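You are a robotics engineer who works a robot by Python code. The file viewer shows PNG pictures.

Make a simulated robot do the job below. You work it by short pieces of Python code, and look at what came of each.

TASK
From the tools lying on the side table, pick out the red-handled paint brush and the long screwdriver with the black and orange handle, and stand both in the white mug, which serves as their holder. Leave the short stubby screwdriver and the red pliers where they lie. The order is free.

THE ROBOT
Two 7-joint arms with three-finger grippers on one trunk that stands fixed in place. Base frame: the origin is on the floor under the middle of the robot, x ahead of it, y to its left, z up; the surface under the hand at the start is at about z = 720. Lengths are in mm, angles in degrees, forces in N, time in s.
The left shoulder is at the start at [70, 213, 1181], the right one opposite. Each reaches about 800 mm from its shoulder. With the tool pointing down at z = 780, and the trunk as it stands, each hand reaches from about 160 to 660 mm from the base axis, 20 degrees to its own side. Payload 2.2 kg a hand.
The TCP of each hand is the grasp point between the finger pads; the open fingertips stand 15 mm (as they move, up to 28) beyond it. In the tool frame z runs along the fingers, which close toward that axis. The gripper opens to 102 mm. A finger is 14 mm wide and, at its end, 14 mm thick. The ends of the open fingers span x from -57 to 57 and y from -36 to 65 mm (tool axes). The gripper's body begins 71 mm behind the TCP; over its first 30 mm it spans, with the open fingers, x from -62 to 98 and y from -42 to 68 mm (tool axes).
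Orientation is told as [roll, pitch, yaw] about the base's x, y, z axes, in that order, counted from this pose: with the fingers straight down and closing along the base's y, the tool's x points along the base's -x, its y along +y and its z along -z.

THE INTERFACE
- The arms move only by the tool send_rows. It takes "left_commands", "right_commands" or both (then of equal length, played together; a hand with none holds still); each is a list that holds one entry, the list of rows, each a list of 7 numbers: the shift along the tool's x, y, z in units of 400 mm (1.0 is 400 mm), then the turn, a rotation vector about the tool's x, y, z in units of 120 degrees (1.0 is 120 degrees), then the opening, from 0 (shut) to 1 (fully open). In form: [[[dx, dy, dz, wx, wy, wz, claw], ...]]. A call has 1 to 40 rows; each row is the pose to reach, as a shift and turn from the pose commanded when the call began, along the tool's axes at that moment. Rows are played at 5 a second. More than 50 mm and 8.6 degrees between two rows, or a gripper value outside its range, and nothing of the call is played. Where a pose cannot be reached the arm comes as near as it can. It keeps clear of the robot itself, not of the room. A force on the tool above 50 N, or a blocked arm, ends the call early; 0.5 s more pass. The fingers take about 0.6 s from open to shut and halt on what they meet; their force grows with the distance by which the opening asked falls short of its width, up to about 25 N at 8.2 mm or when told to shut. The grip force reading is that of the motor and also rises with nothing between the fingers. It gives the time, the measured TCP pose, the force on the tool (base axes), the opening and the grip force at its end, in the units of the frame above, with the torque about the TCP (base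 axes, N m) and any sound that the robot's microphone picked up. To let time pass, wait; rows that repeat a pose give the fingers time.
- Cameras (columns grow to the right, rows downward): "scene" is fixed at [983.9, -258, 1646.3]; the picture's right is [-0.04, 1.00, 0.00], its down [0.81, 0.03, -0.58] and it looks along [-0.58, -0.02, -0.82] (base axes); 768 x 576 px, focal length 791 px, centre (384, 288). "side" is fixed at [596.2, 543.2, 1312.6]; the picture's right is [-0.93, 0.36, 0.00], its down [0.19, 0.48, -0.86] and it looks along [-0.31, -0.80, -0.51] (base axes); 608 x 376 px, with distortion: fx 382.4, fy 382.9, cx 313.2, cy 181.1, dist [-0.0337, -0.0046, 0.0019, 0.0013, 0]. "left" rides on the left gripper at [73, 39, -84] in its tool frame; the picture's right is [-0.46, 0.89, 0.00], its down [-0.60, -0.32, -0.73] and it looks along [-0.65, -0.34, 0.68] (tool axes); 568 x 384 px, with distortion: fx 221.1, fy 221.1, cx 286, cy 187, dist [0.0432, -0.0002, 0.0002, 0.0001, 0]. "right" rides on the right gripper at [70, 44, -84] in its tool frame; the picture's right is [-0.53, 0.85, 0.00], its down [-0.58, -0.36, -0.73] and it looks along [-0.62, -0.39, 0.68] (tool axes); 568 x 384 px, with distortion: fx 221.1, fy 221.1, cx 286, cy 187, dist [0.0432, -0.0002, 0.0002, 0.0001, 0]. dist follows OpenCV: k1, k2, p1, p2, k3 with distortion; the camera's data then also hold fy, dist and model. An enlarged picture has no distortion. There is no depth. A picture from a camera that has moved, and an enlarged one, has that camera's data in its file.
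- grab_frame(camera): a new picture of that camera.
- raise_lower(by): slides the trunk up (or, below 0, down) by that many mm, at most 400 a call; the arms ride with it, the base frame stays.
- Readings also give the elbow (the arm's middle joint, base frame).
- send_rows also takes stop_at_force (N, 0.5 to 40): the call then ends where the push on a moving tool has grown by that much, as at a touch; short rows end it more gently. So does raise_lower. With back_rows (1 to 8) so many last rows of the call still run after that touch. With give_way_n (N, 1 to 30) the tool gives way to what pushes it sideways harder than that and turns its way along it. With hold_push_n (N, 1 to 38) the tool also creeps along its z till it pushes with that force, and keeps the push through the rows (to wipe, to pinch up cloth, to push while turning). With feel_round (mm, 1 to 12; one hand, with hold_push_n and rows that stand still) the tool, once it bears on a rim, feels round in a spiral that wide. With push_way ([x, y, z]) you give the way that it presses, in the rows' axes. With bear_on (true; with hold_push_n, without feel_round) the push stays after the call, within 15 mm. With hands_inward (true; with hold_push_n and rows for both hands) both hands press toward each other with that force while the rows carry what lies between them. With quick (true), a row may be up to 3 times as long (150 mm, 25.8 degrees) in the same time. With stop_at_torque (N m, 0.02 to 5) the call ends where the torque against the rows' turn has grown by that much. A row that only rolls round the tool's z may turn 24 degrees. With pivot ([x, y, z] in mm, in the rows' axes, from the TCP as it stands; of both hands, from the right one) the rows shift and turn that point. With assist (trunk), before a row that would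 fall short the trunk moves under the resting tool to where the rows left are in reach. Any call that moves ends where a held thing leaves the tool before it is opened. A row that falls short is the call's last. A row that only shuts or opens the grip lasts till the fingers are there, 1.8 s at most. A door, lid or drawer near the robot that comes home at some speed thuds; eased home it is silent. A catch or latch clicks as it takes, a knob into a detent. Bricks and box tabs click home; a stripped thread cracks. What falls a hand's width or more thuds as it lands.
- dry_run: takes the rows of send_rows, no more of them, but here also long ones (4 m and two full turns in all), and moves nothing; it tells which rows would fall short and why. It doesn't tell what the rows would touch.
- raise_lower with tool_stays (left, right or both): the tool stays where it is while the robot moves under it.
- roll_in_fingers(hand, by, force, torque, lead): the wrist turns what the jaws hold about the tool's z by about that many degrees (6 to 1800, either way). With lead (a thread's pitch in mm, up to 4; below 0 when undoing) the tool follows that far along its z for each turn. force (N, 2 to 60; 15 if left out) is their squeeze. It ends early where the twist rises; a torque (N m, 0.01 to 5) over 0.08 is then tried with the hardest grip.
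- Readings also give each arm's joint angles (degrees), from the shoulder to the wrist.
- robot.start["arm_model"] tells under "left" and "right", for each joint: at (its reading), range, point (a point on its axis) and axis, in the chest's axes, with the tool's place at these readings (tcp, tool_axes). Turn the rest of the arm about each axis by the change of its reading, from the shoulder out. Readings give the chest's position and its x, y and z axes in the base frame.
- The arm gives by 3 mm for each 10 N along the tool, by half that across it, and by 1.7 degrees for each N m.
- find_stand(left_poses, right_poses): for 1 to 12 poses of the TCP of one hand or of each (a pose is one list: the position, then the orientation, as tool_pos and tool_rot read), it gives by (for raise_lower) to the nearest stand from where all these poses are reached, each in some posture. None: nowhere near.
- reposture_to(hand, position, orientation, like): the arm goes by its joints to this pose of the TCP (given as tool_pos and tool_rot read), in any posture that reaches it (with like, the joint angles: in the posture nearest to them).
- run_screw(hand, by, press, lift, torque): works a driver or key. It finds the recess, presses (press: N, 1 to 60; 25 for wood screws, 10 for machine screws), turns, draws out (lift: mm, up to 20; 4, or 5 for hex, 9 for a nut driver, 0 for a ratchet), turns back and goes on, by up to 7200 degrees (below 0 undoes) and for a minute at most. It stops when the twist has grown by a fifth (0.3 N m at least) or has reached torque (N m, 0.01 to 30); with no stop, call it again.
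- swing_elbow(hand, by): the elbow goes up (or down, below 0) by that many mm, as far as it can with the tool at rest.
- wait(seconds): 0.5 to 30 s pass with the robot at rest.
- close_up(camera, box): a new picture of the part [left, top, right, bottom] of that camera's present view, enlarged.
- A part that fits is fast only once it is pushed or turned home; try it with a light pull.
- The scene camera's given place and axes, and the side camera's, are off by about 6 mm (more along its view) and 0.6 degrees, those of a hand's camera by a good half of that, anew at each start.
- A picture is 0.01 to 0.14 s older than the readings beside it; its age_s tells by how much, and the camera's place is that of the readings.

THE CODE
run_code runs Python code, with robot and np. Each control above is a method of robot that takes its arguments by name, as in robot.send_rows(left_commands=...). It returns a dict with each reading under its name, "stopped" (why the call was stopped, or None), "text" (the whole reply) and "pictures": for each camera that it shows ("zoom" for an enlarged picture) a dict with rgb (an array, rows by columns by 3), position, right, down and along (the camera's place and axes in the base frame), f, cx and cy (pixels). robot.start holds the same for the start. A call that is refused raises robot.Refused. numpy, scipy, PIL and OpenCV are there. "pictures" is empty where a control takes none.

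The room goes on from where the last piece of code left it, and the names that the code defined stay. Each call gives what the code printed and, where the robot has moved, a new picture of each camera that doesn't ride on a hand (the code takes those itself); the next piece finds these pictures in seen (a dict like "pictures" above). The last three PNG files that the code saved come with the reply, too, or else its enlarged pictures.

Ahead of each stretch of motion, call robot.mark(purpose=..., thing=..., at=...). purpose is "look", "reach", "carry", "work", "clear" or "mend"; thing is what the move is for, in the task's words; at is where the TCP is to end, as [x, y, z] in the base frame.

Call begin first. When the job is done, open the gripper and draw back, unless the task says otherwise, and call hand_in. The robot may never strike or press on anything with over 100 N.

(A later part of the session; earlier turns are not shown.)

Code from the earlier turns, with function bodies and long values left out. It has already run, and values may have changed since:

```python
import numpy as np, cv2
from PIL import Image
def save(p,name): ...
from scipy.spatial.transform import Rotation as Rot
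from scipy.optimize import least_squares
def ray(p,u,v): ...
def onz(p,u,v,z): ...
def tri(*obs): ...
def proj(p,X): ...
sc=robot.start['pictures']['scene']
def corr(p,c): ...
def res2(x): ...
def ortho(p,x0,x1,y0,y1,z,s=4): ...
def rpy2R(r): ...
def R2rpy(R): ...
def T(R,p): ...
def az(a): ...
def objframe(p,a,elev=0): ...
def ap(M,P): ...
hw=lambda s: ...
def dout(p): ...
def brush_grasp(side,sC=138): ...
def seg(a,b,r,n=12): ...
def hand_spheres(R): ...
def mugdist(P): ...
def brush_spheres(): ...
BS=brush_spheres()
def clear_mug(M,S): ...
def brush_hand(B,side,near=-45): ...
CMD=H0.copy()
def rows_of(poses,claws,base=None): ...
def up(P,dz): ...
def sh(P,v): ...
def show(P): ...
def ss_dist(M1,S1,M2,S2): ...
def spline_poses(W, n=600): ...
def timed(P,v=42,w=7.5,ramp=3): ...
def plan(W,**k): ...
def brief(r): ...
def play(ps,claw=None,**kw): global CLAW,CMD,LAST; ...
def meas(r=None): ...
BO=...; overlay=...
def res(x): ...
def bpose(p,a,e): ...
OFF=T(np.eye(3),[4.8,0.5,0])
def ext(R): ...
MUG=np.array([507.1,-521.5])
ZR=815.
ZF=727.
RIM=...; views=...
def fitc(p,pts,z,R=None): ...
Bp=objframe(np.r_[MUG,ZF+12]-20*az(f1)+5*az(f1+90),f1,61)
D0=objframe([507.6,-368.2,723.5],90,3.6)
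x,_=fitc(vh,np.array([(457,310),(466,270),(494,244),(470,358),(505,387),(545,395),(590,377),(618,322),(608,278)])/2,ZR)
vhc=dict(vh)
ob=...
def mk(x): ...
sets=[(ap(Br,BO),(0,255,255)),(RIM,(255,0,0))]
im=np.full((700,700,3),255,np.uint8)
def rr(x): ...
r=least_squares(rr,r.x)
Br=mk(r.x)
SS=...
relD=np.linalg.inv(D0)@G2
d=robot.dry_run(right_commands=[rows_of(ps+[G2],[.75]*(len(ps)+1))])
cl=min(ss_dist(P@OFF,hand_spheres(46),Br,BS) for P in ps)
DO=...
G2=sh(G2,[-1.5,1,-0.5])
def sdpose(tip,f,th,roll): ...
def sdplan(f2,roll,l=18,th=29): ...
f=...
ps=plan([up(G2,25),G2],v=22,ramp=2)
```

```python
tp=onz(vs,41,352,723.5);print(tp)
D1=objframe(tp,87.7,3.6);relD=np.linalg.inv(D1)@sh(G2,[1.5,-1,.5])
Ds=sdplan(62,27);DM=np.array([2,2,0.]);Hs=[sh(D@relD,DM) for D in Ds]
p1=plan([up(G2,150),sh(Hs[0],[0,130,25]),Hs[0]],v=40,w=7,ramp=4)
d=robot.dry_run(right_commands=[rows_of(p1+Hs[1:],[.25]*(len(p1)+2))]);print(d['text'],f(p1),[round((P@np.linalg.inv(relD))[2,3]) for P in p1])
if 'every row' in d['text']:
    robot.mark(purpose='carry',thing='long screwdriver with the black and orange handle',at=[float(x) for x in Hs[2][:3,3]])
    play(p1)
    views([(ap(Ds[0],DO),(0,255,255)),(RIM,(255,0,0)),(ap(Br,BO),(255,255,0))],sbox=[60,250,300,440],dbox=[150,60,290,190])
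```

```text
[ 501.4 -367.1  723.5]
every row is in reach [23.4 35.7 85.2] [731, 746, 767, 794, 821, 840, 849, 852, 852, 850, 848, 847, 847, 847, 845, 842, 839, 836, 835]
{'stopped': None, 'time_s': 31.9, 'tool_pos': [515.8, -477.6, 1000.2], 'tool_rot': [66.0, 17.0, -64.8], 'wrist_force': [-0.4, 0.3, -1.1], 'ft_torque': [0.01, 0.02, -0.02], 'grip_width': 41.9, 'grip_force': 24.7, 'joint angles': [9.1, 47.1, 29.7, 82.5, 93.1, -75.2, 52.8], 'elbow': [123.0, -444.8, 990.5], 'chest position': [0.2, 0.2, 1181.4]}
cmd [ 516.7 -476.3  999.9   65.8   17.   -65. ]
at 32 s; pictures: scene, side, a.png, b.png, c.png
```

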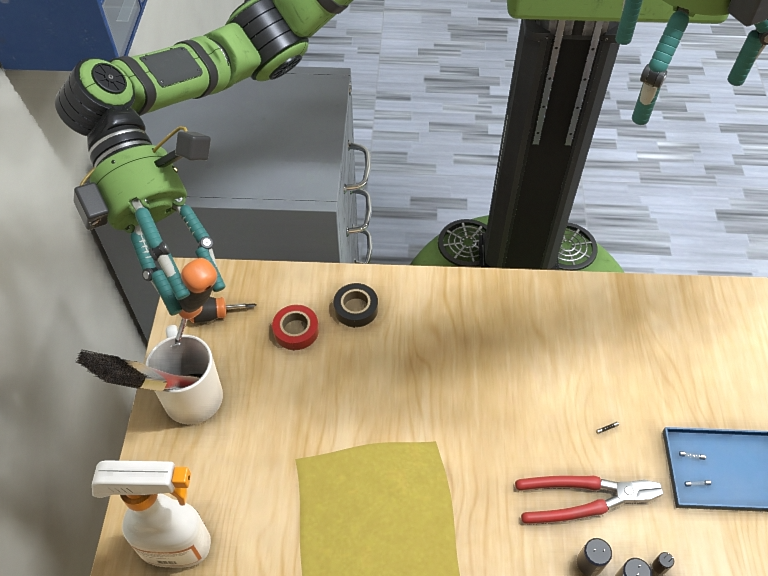

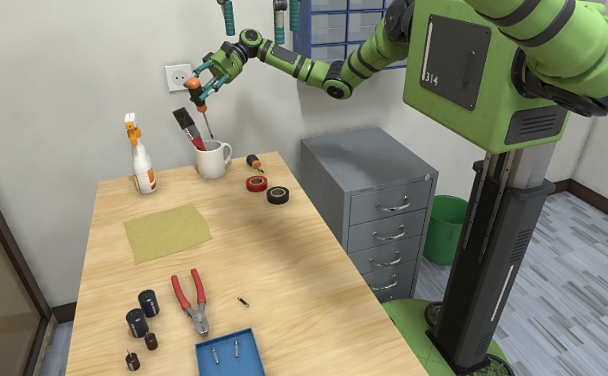

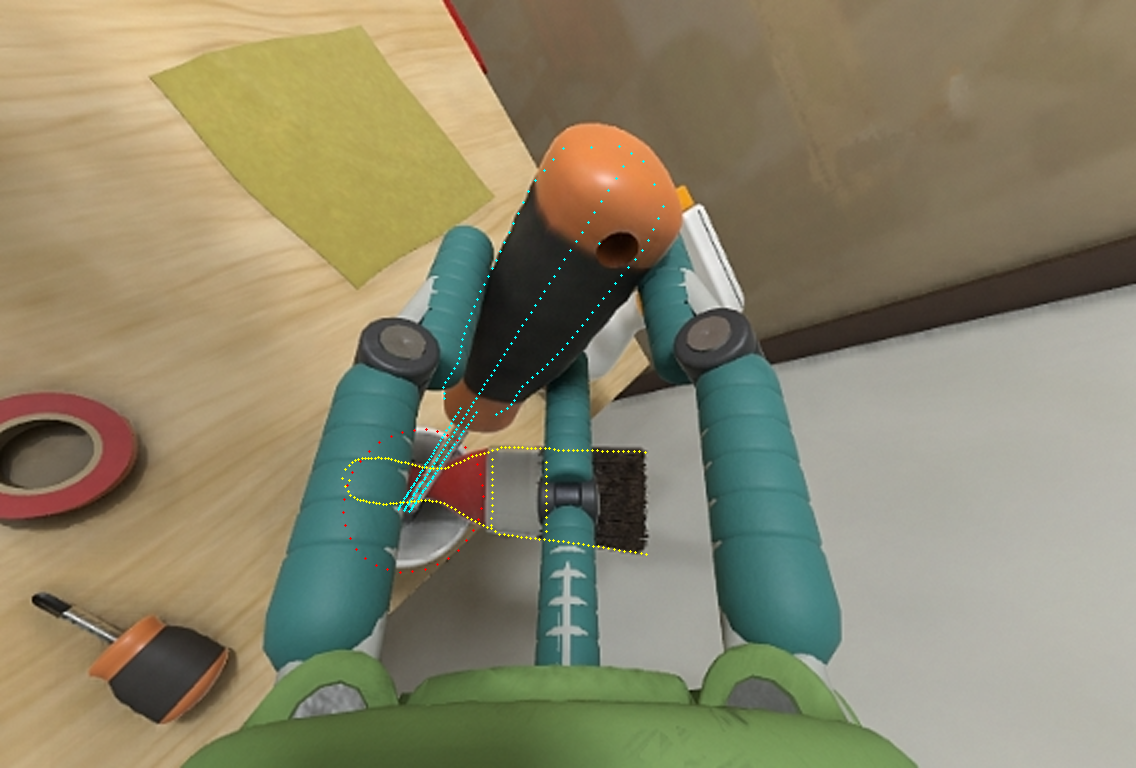

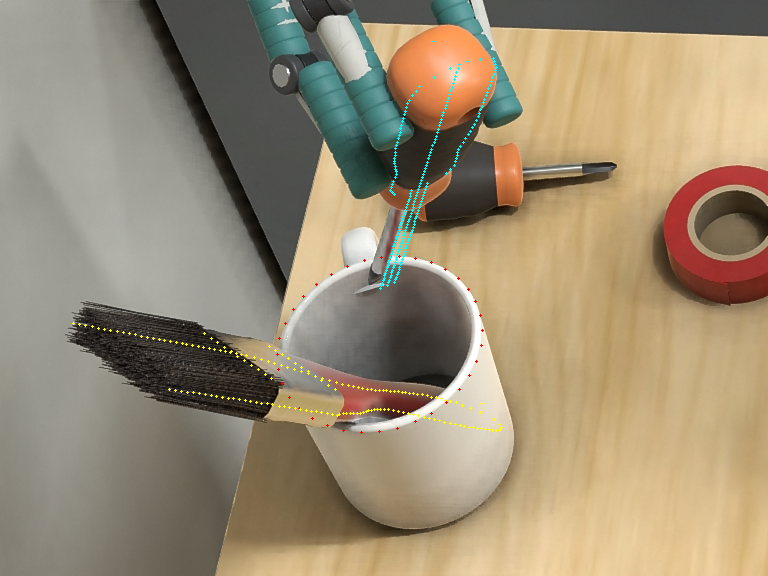

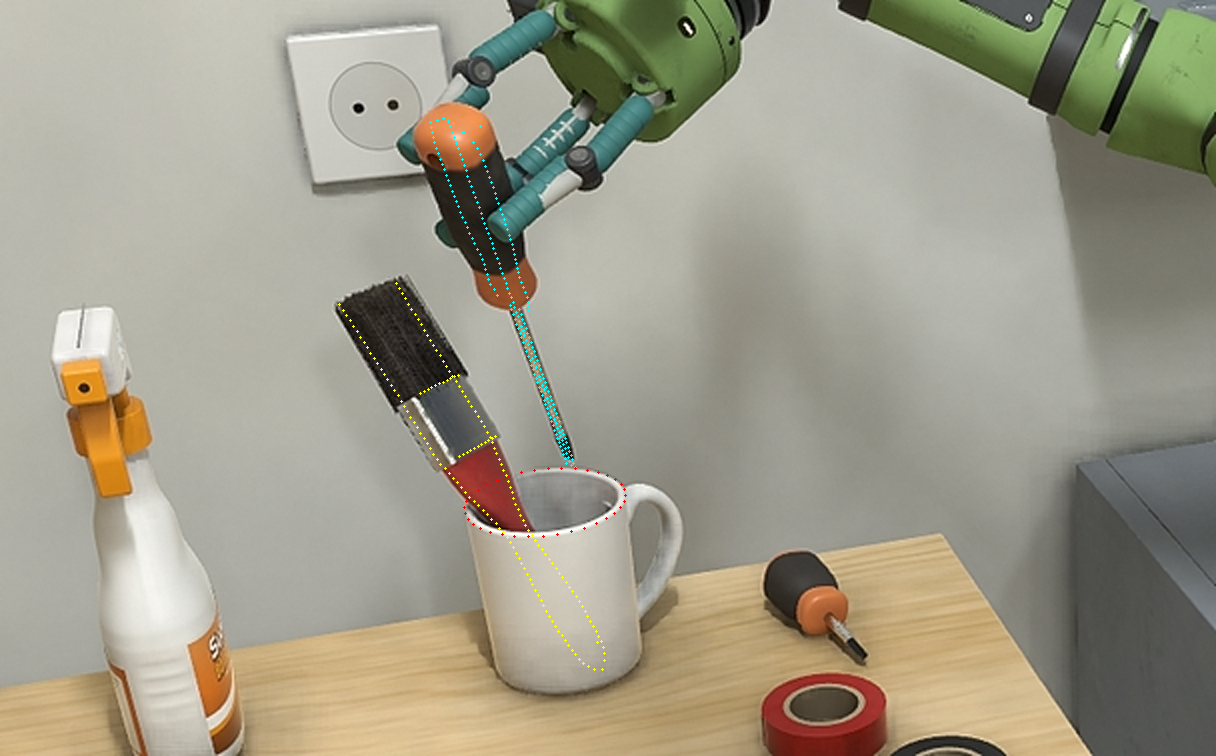

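```python
t_,e=tri((vs,373,285),(vd,570/2,461/2));print(t_,e,Ds[0][:3,3])
c_,e=tri((vs,441,78),(vd,455/2,139/2));print(c_,e,ap(Ds[0],[205,0,0]))
dl=(Ds[0][:3,3]-t_)*.6+(ap(Ds[0],[205,0,0])[0]-c_)*.4;print(dl)
if np.linalg.norm(dl)<8:
    DM=DM+dl;Hs=[sh(D@relD,DM) for D in Ds]
    p2=plan(Hs[1:],v=17,ramp=3)
    robot.mark(purpose='carry',thing='long screwdriver with the black and orange handle',at=[float(x) for x in Hs[2][:3,3]])
    play(p2)
    views([(ap(Ds[2],DO),(0,255,255)),(RIM,(255,0,0)),(ap(Br,BO),(255,255,0))],sbox=[60,270,290,440],dbox=[150,80,280,190])
```

```text
[ 492.1 -523.1  834.3] [0.3, 0.3] [ 492.4 -517.1  835. ]
[ 528.2 -453.8 1024.7] [0.1, 0.1] [[ 528.5 -449.3 1025.1]]
[0.3 5.4 0.6]
{'stopped': None, 'time_s': 34.2, 'tool_pos': [514.2, -469.2, 890.4], 'tool_rot': [60.2, 12.6, -66.3], 'wrist_force': [-0.7, -0.6, 0.3], 'ft_torque': [-0.06, -0.03, 0.02], 'grip_width': 41.9, 'grip_force': 25.3, 'joint angles': [5.4, 40.6, 25.7, 77.1, 86.9, -69.4, 40.3], 'elbow': [121.3, -418.7, 966.1], 'chest position': [0.1, 0.3, 1181.5]}
cmd [ 515.  -468.3  888.7   60.1   12.7  -66.5]
at 34 s; pictures: scene, side, a.png, b.png, c.png
```

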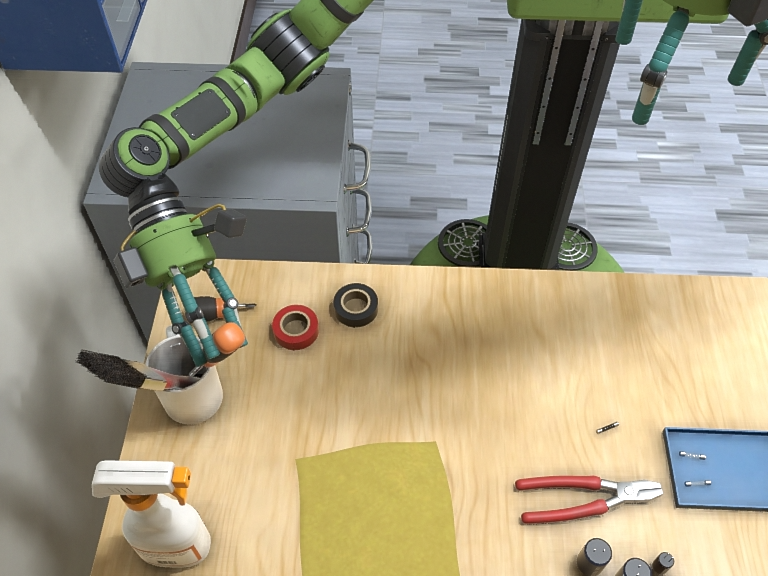

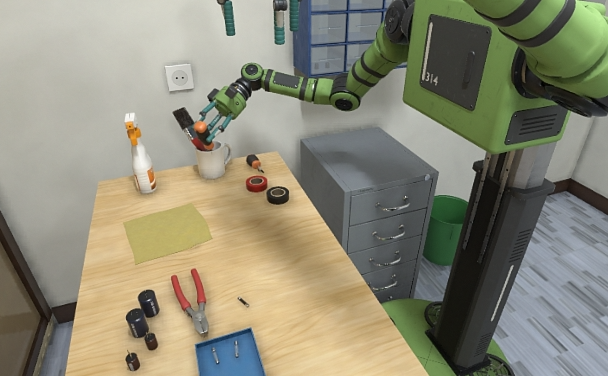

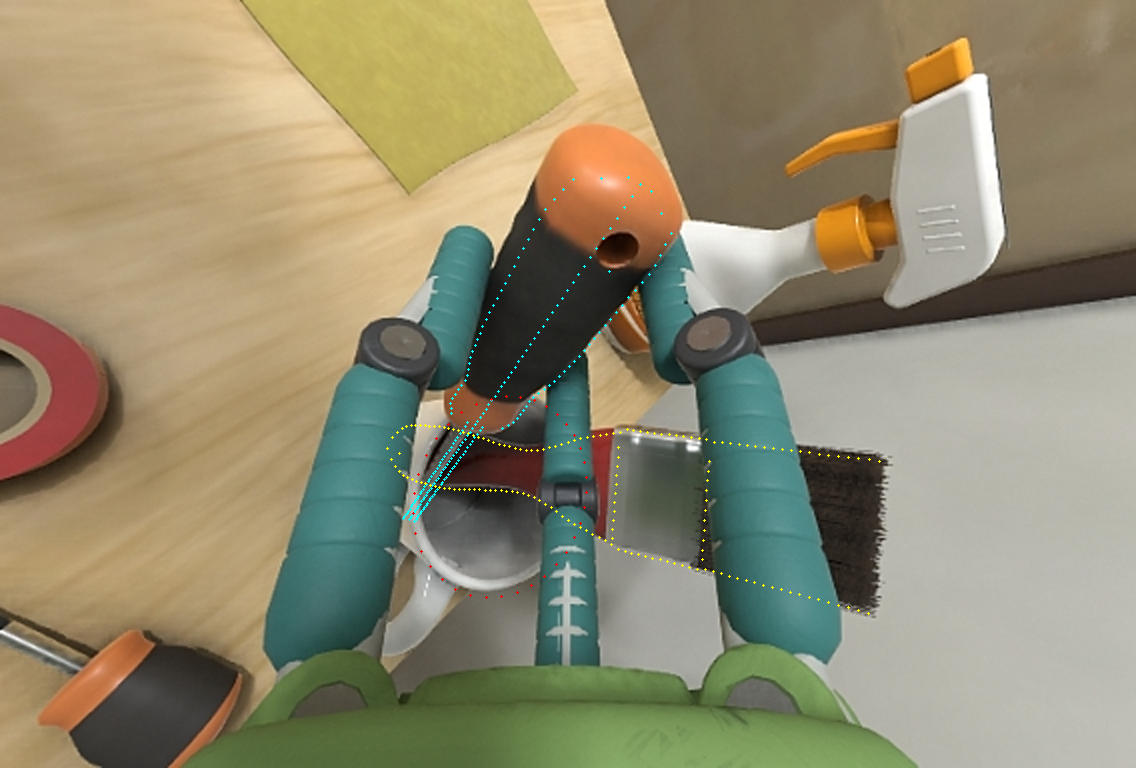

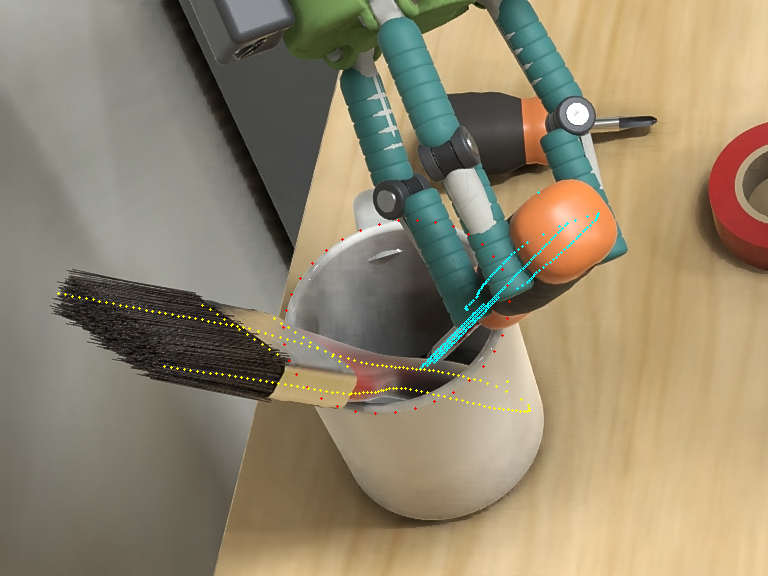

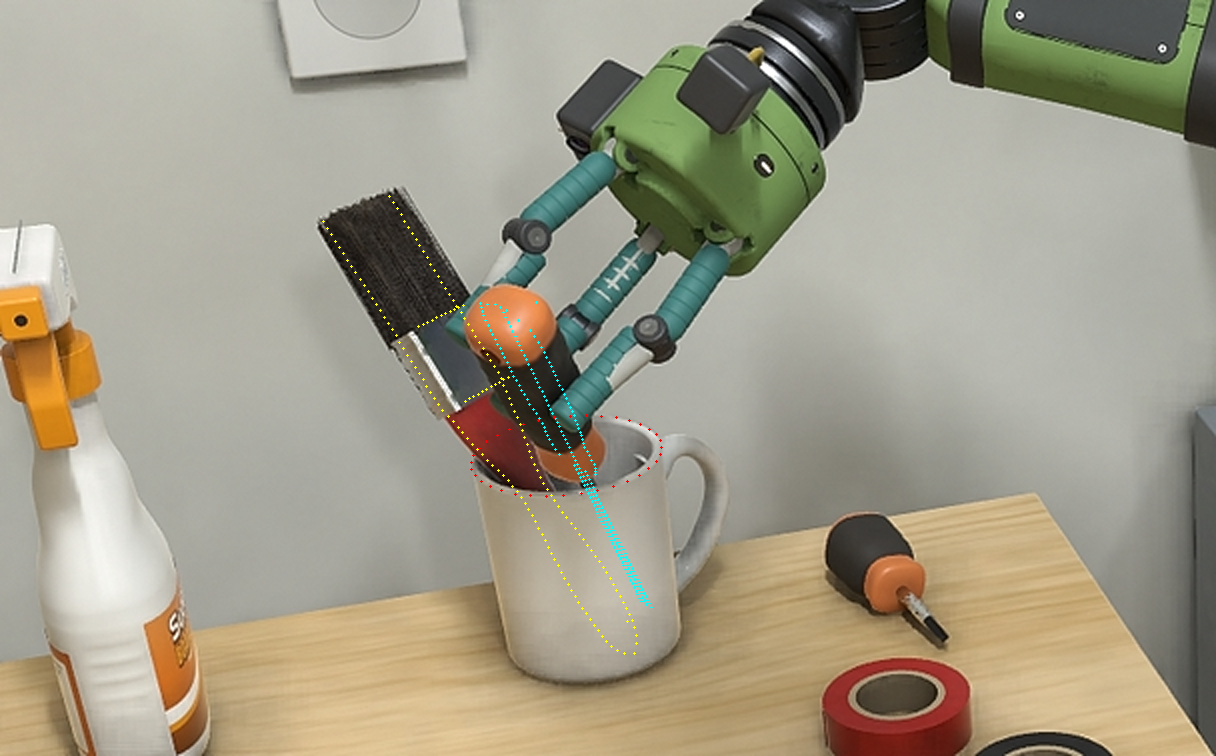

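```python
back=-CMD[:3,2]
W=[sh(CMD,back*60),sh(CMD,back*90+[0,15,50])]
p1=plan(W,v=24,ramp=4)
cl=[.5,.58,.64,.64]+[.64 if np.linalg.norm(P[:3,3]-CMD[:3,3])<50 else min(1,.64+(np.linalg.norm(P[:3,3]-CMD[:3,3])-50)/120) for P in p1]
print([round(ss_dist(sh(P,-DM)@OFF,hand_spheres(c*50+8.7),Br,BS)) for P,c in zip([CMD]*4+p1,cl)],np.round(cl,2).tolist())
d=robot.dry_run(right_commands=[rows_of([CMD]*4+p1,cl)]);print(d['text'])
if 'every row' in d['text']:
    robot.mark(purpose='clear',thing='long screwdriver with the black and orange handle',at=[float(x) for x in W[1][:3,3]])
    play([CMD]*4+p1,cl);print(LAST.keys())
    views([(RIM,(255,0,0))],sbox=[60,270,290,440],dbox=[150,80,280,190])
```

```text
[35, 31, 29, 29, 30, 33, 40, 51, 64, 76, 87, 97, 103, 106] [0.5, 0.58, 0.64, 0.64, 0.64, 0.64, 0.64, 0.64, 0.73, 0.89, 1.0, 1.0, 1.0, 1.0]
every row is in reach
{'stopped': None, 'time_s': 38.1, 'tool_pos': [446.0, -493.0, 982.4], 'tool_rot': [60.2, 12.4, -66.6], 'wrist_force': [-0.3, -0.5, -0.1], 'ft_torque': [0.0, 0.02, 0.02], 'grip_width': 99.7, 'grip_force': 0.0, 'joint angles': [-7.3, 46.5, 42.8, 92.5, 92.7, -78.5, 51.7], 'elbow': [66.2, -446.3, 987.4], 'chest position': [0.1, 0.4, 1181.4]}
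cmd [ 447.5 -493.5  982.5   60.1   12.7  -66.5]
dict_keys(['stopped', 'text', 'time_s', 'left_tool_pos', 'left_tool_rot', 'left_wrist_force', 'left_ft_torque', 'left_grip_width', 'left_grip_force', 'left_joint angles', 'left_elbow', 'right_tool_pos', 'right_tool_rot', 'right_wrist_force', 'right_ft_torque', 'right_grip_width', 'right_grip_force', 'right_joint angles', 'right_elbow', "right joints allow a turn about the tool's z of", 'trunk travel left (down, up)', 'chest position', 'chest axes', 'pictures'])
at 38 s; pictures: scene, side, a.png, b.png, c.png
```

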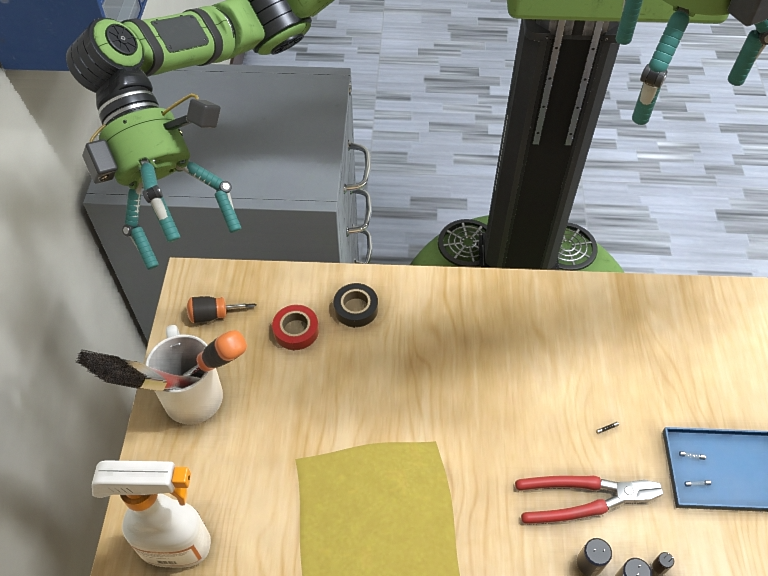

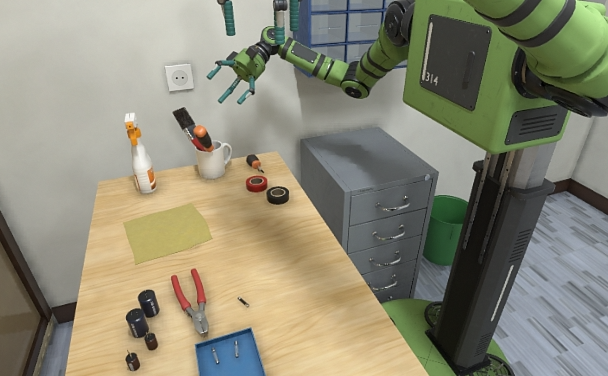

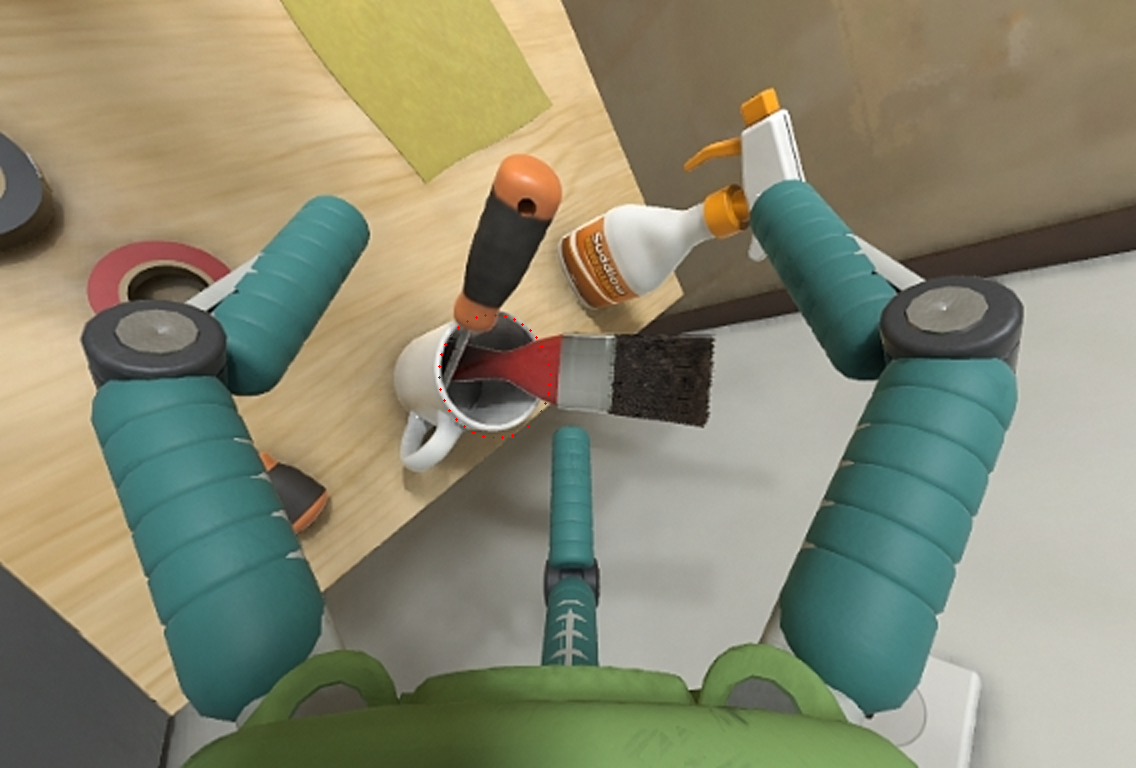

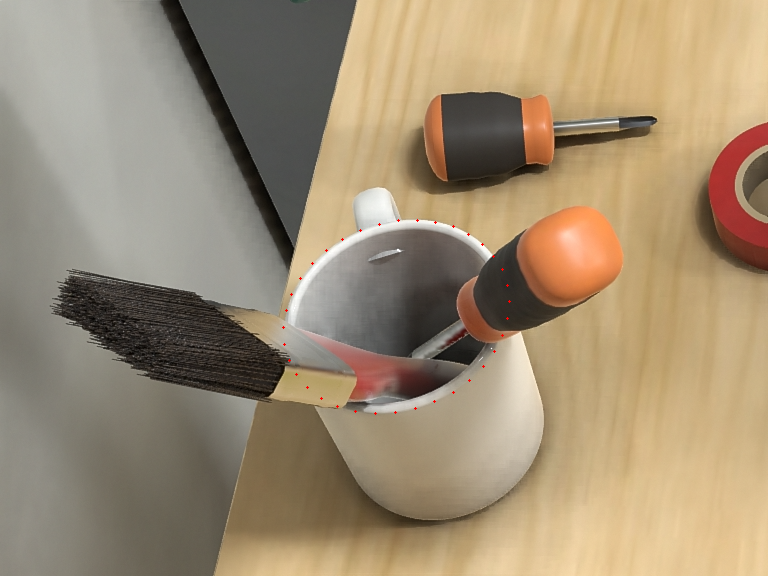

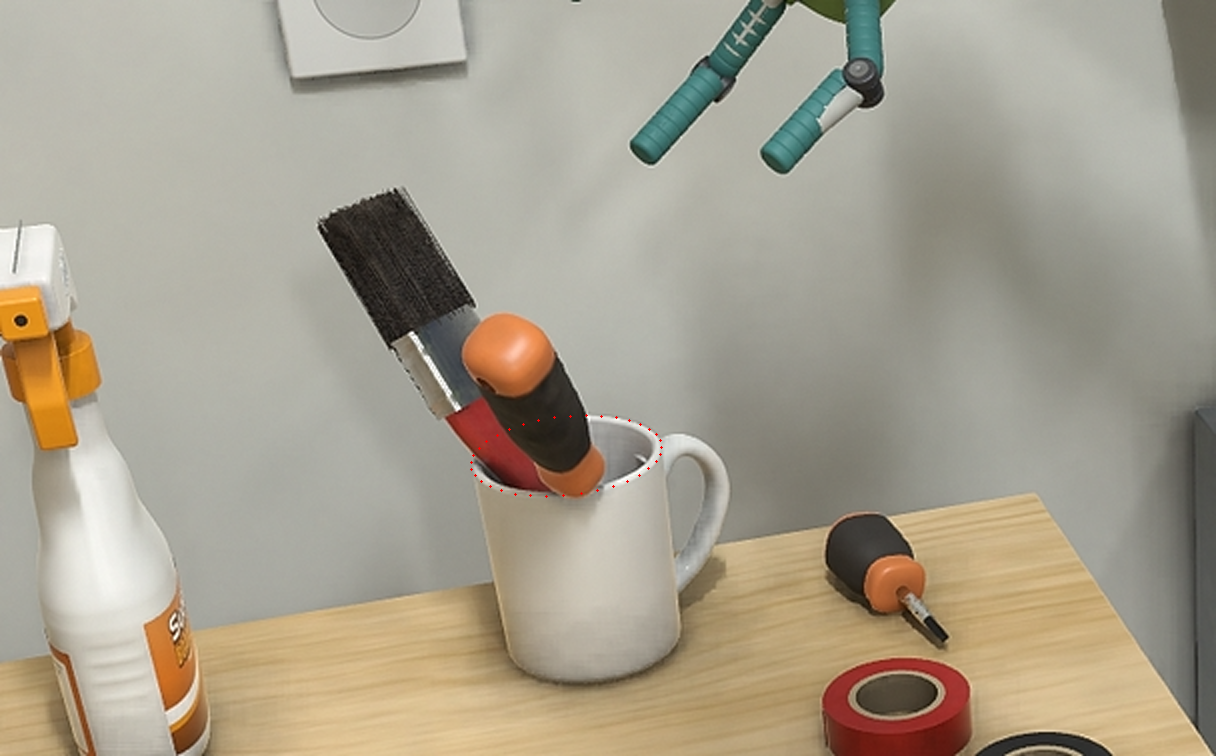

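```python
a_,e1=tri((vs,569,258),(vd,508/2,357/2));b_,e2=tri((vs,490,309),(vd,571/2,465/2))
u=(a_-b_)/np.linalg.norm(a_-b_);print(a_,b_,e1,e2,'lean',np.degrees(np.arccos(u[2])),'tip rel',a_-205*u-np.r_[MUG,ZF])
old=vs['rgb'].copy()
w=robot.wait(seconds=2);brief(w)
new=robot.close_up(camera='scene',box=[60,270,290,440])['pictures']['zoom']['rgb']
df=np.abs(cv2.GaussianBlur(old,(7,7),0).astype(int)-cv2.GaussianBlur(new,(7,7),0)).max(2);print('max diff',df.max())
now=robot.grab_frame(camera='scene')['pictures']['scene']['rgb']
Image.fromarray(((now.astype(int)+sc['rgb'])//2).astype(np.uint8)).save('a.png')
```

```text
[ 530.2 -442.4  896.9] [ 509.5 -485.   826.5] [0.0, 0.0] [0.7, 0.7] lean 33.94221419280831 tip rel [-26.9 -23.8  -0.2]
{'stopped': None, 'time_s': 40.1, 'tool_pos': [445.9, -493.0, 982.2], 'tool_rot': [60.2, 12.4, -66.6], 'wrist_force': [0.3, -0.7, 0.1], 'mean force': [-0.09, -0.06, 0.02], 'ft_torque': [0.02, 0.0, 0.03], 'grip_width': 99.7, 'grip_force': 0.0, 'joint angles': [-7.3, 46.5, 42.8, 92.5, 92.8, -78.5, 51.7], 'elbow': [66.2, -446.3, 987.4], 'chest position': [0.1, 0.4, 1181.4]}
max diff 4
at 40 s; pictures: scene, side, a.png
```

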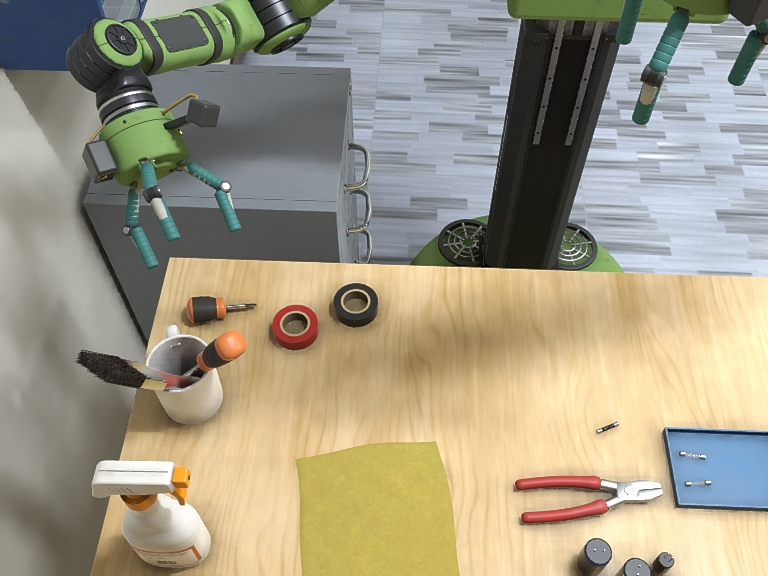

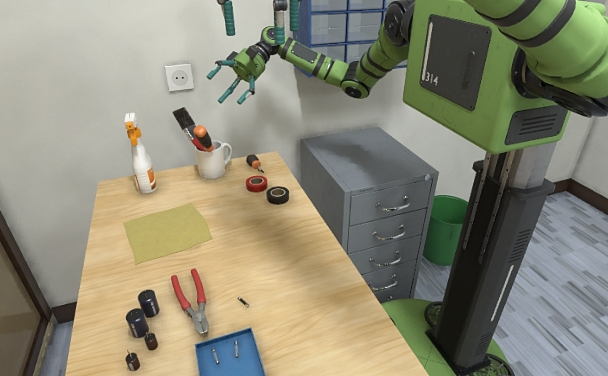

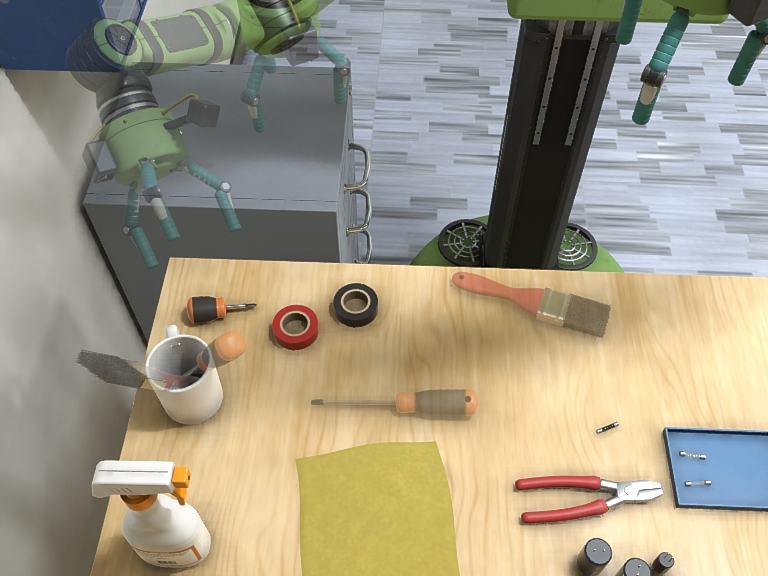

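Request:
hand_in()

```text
Handed in.
```

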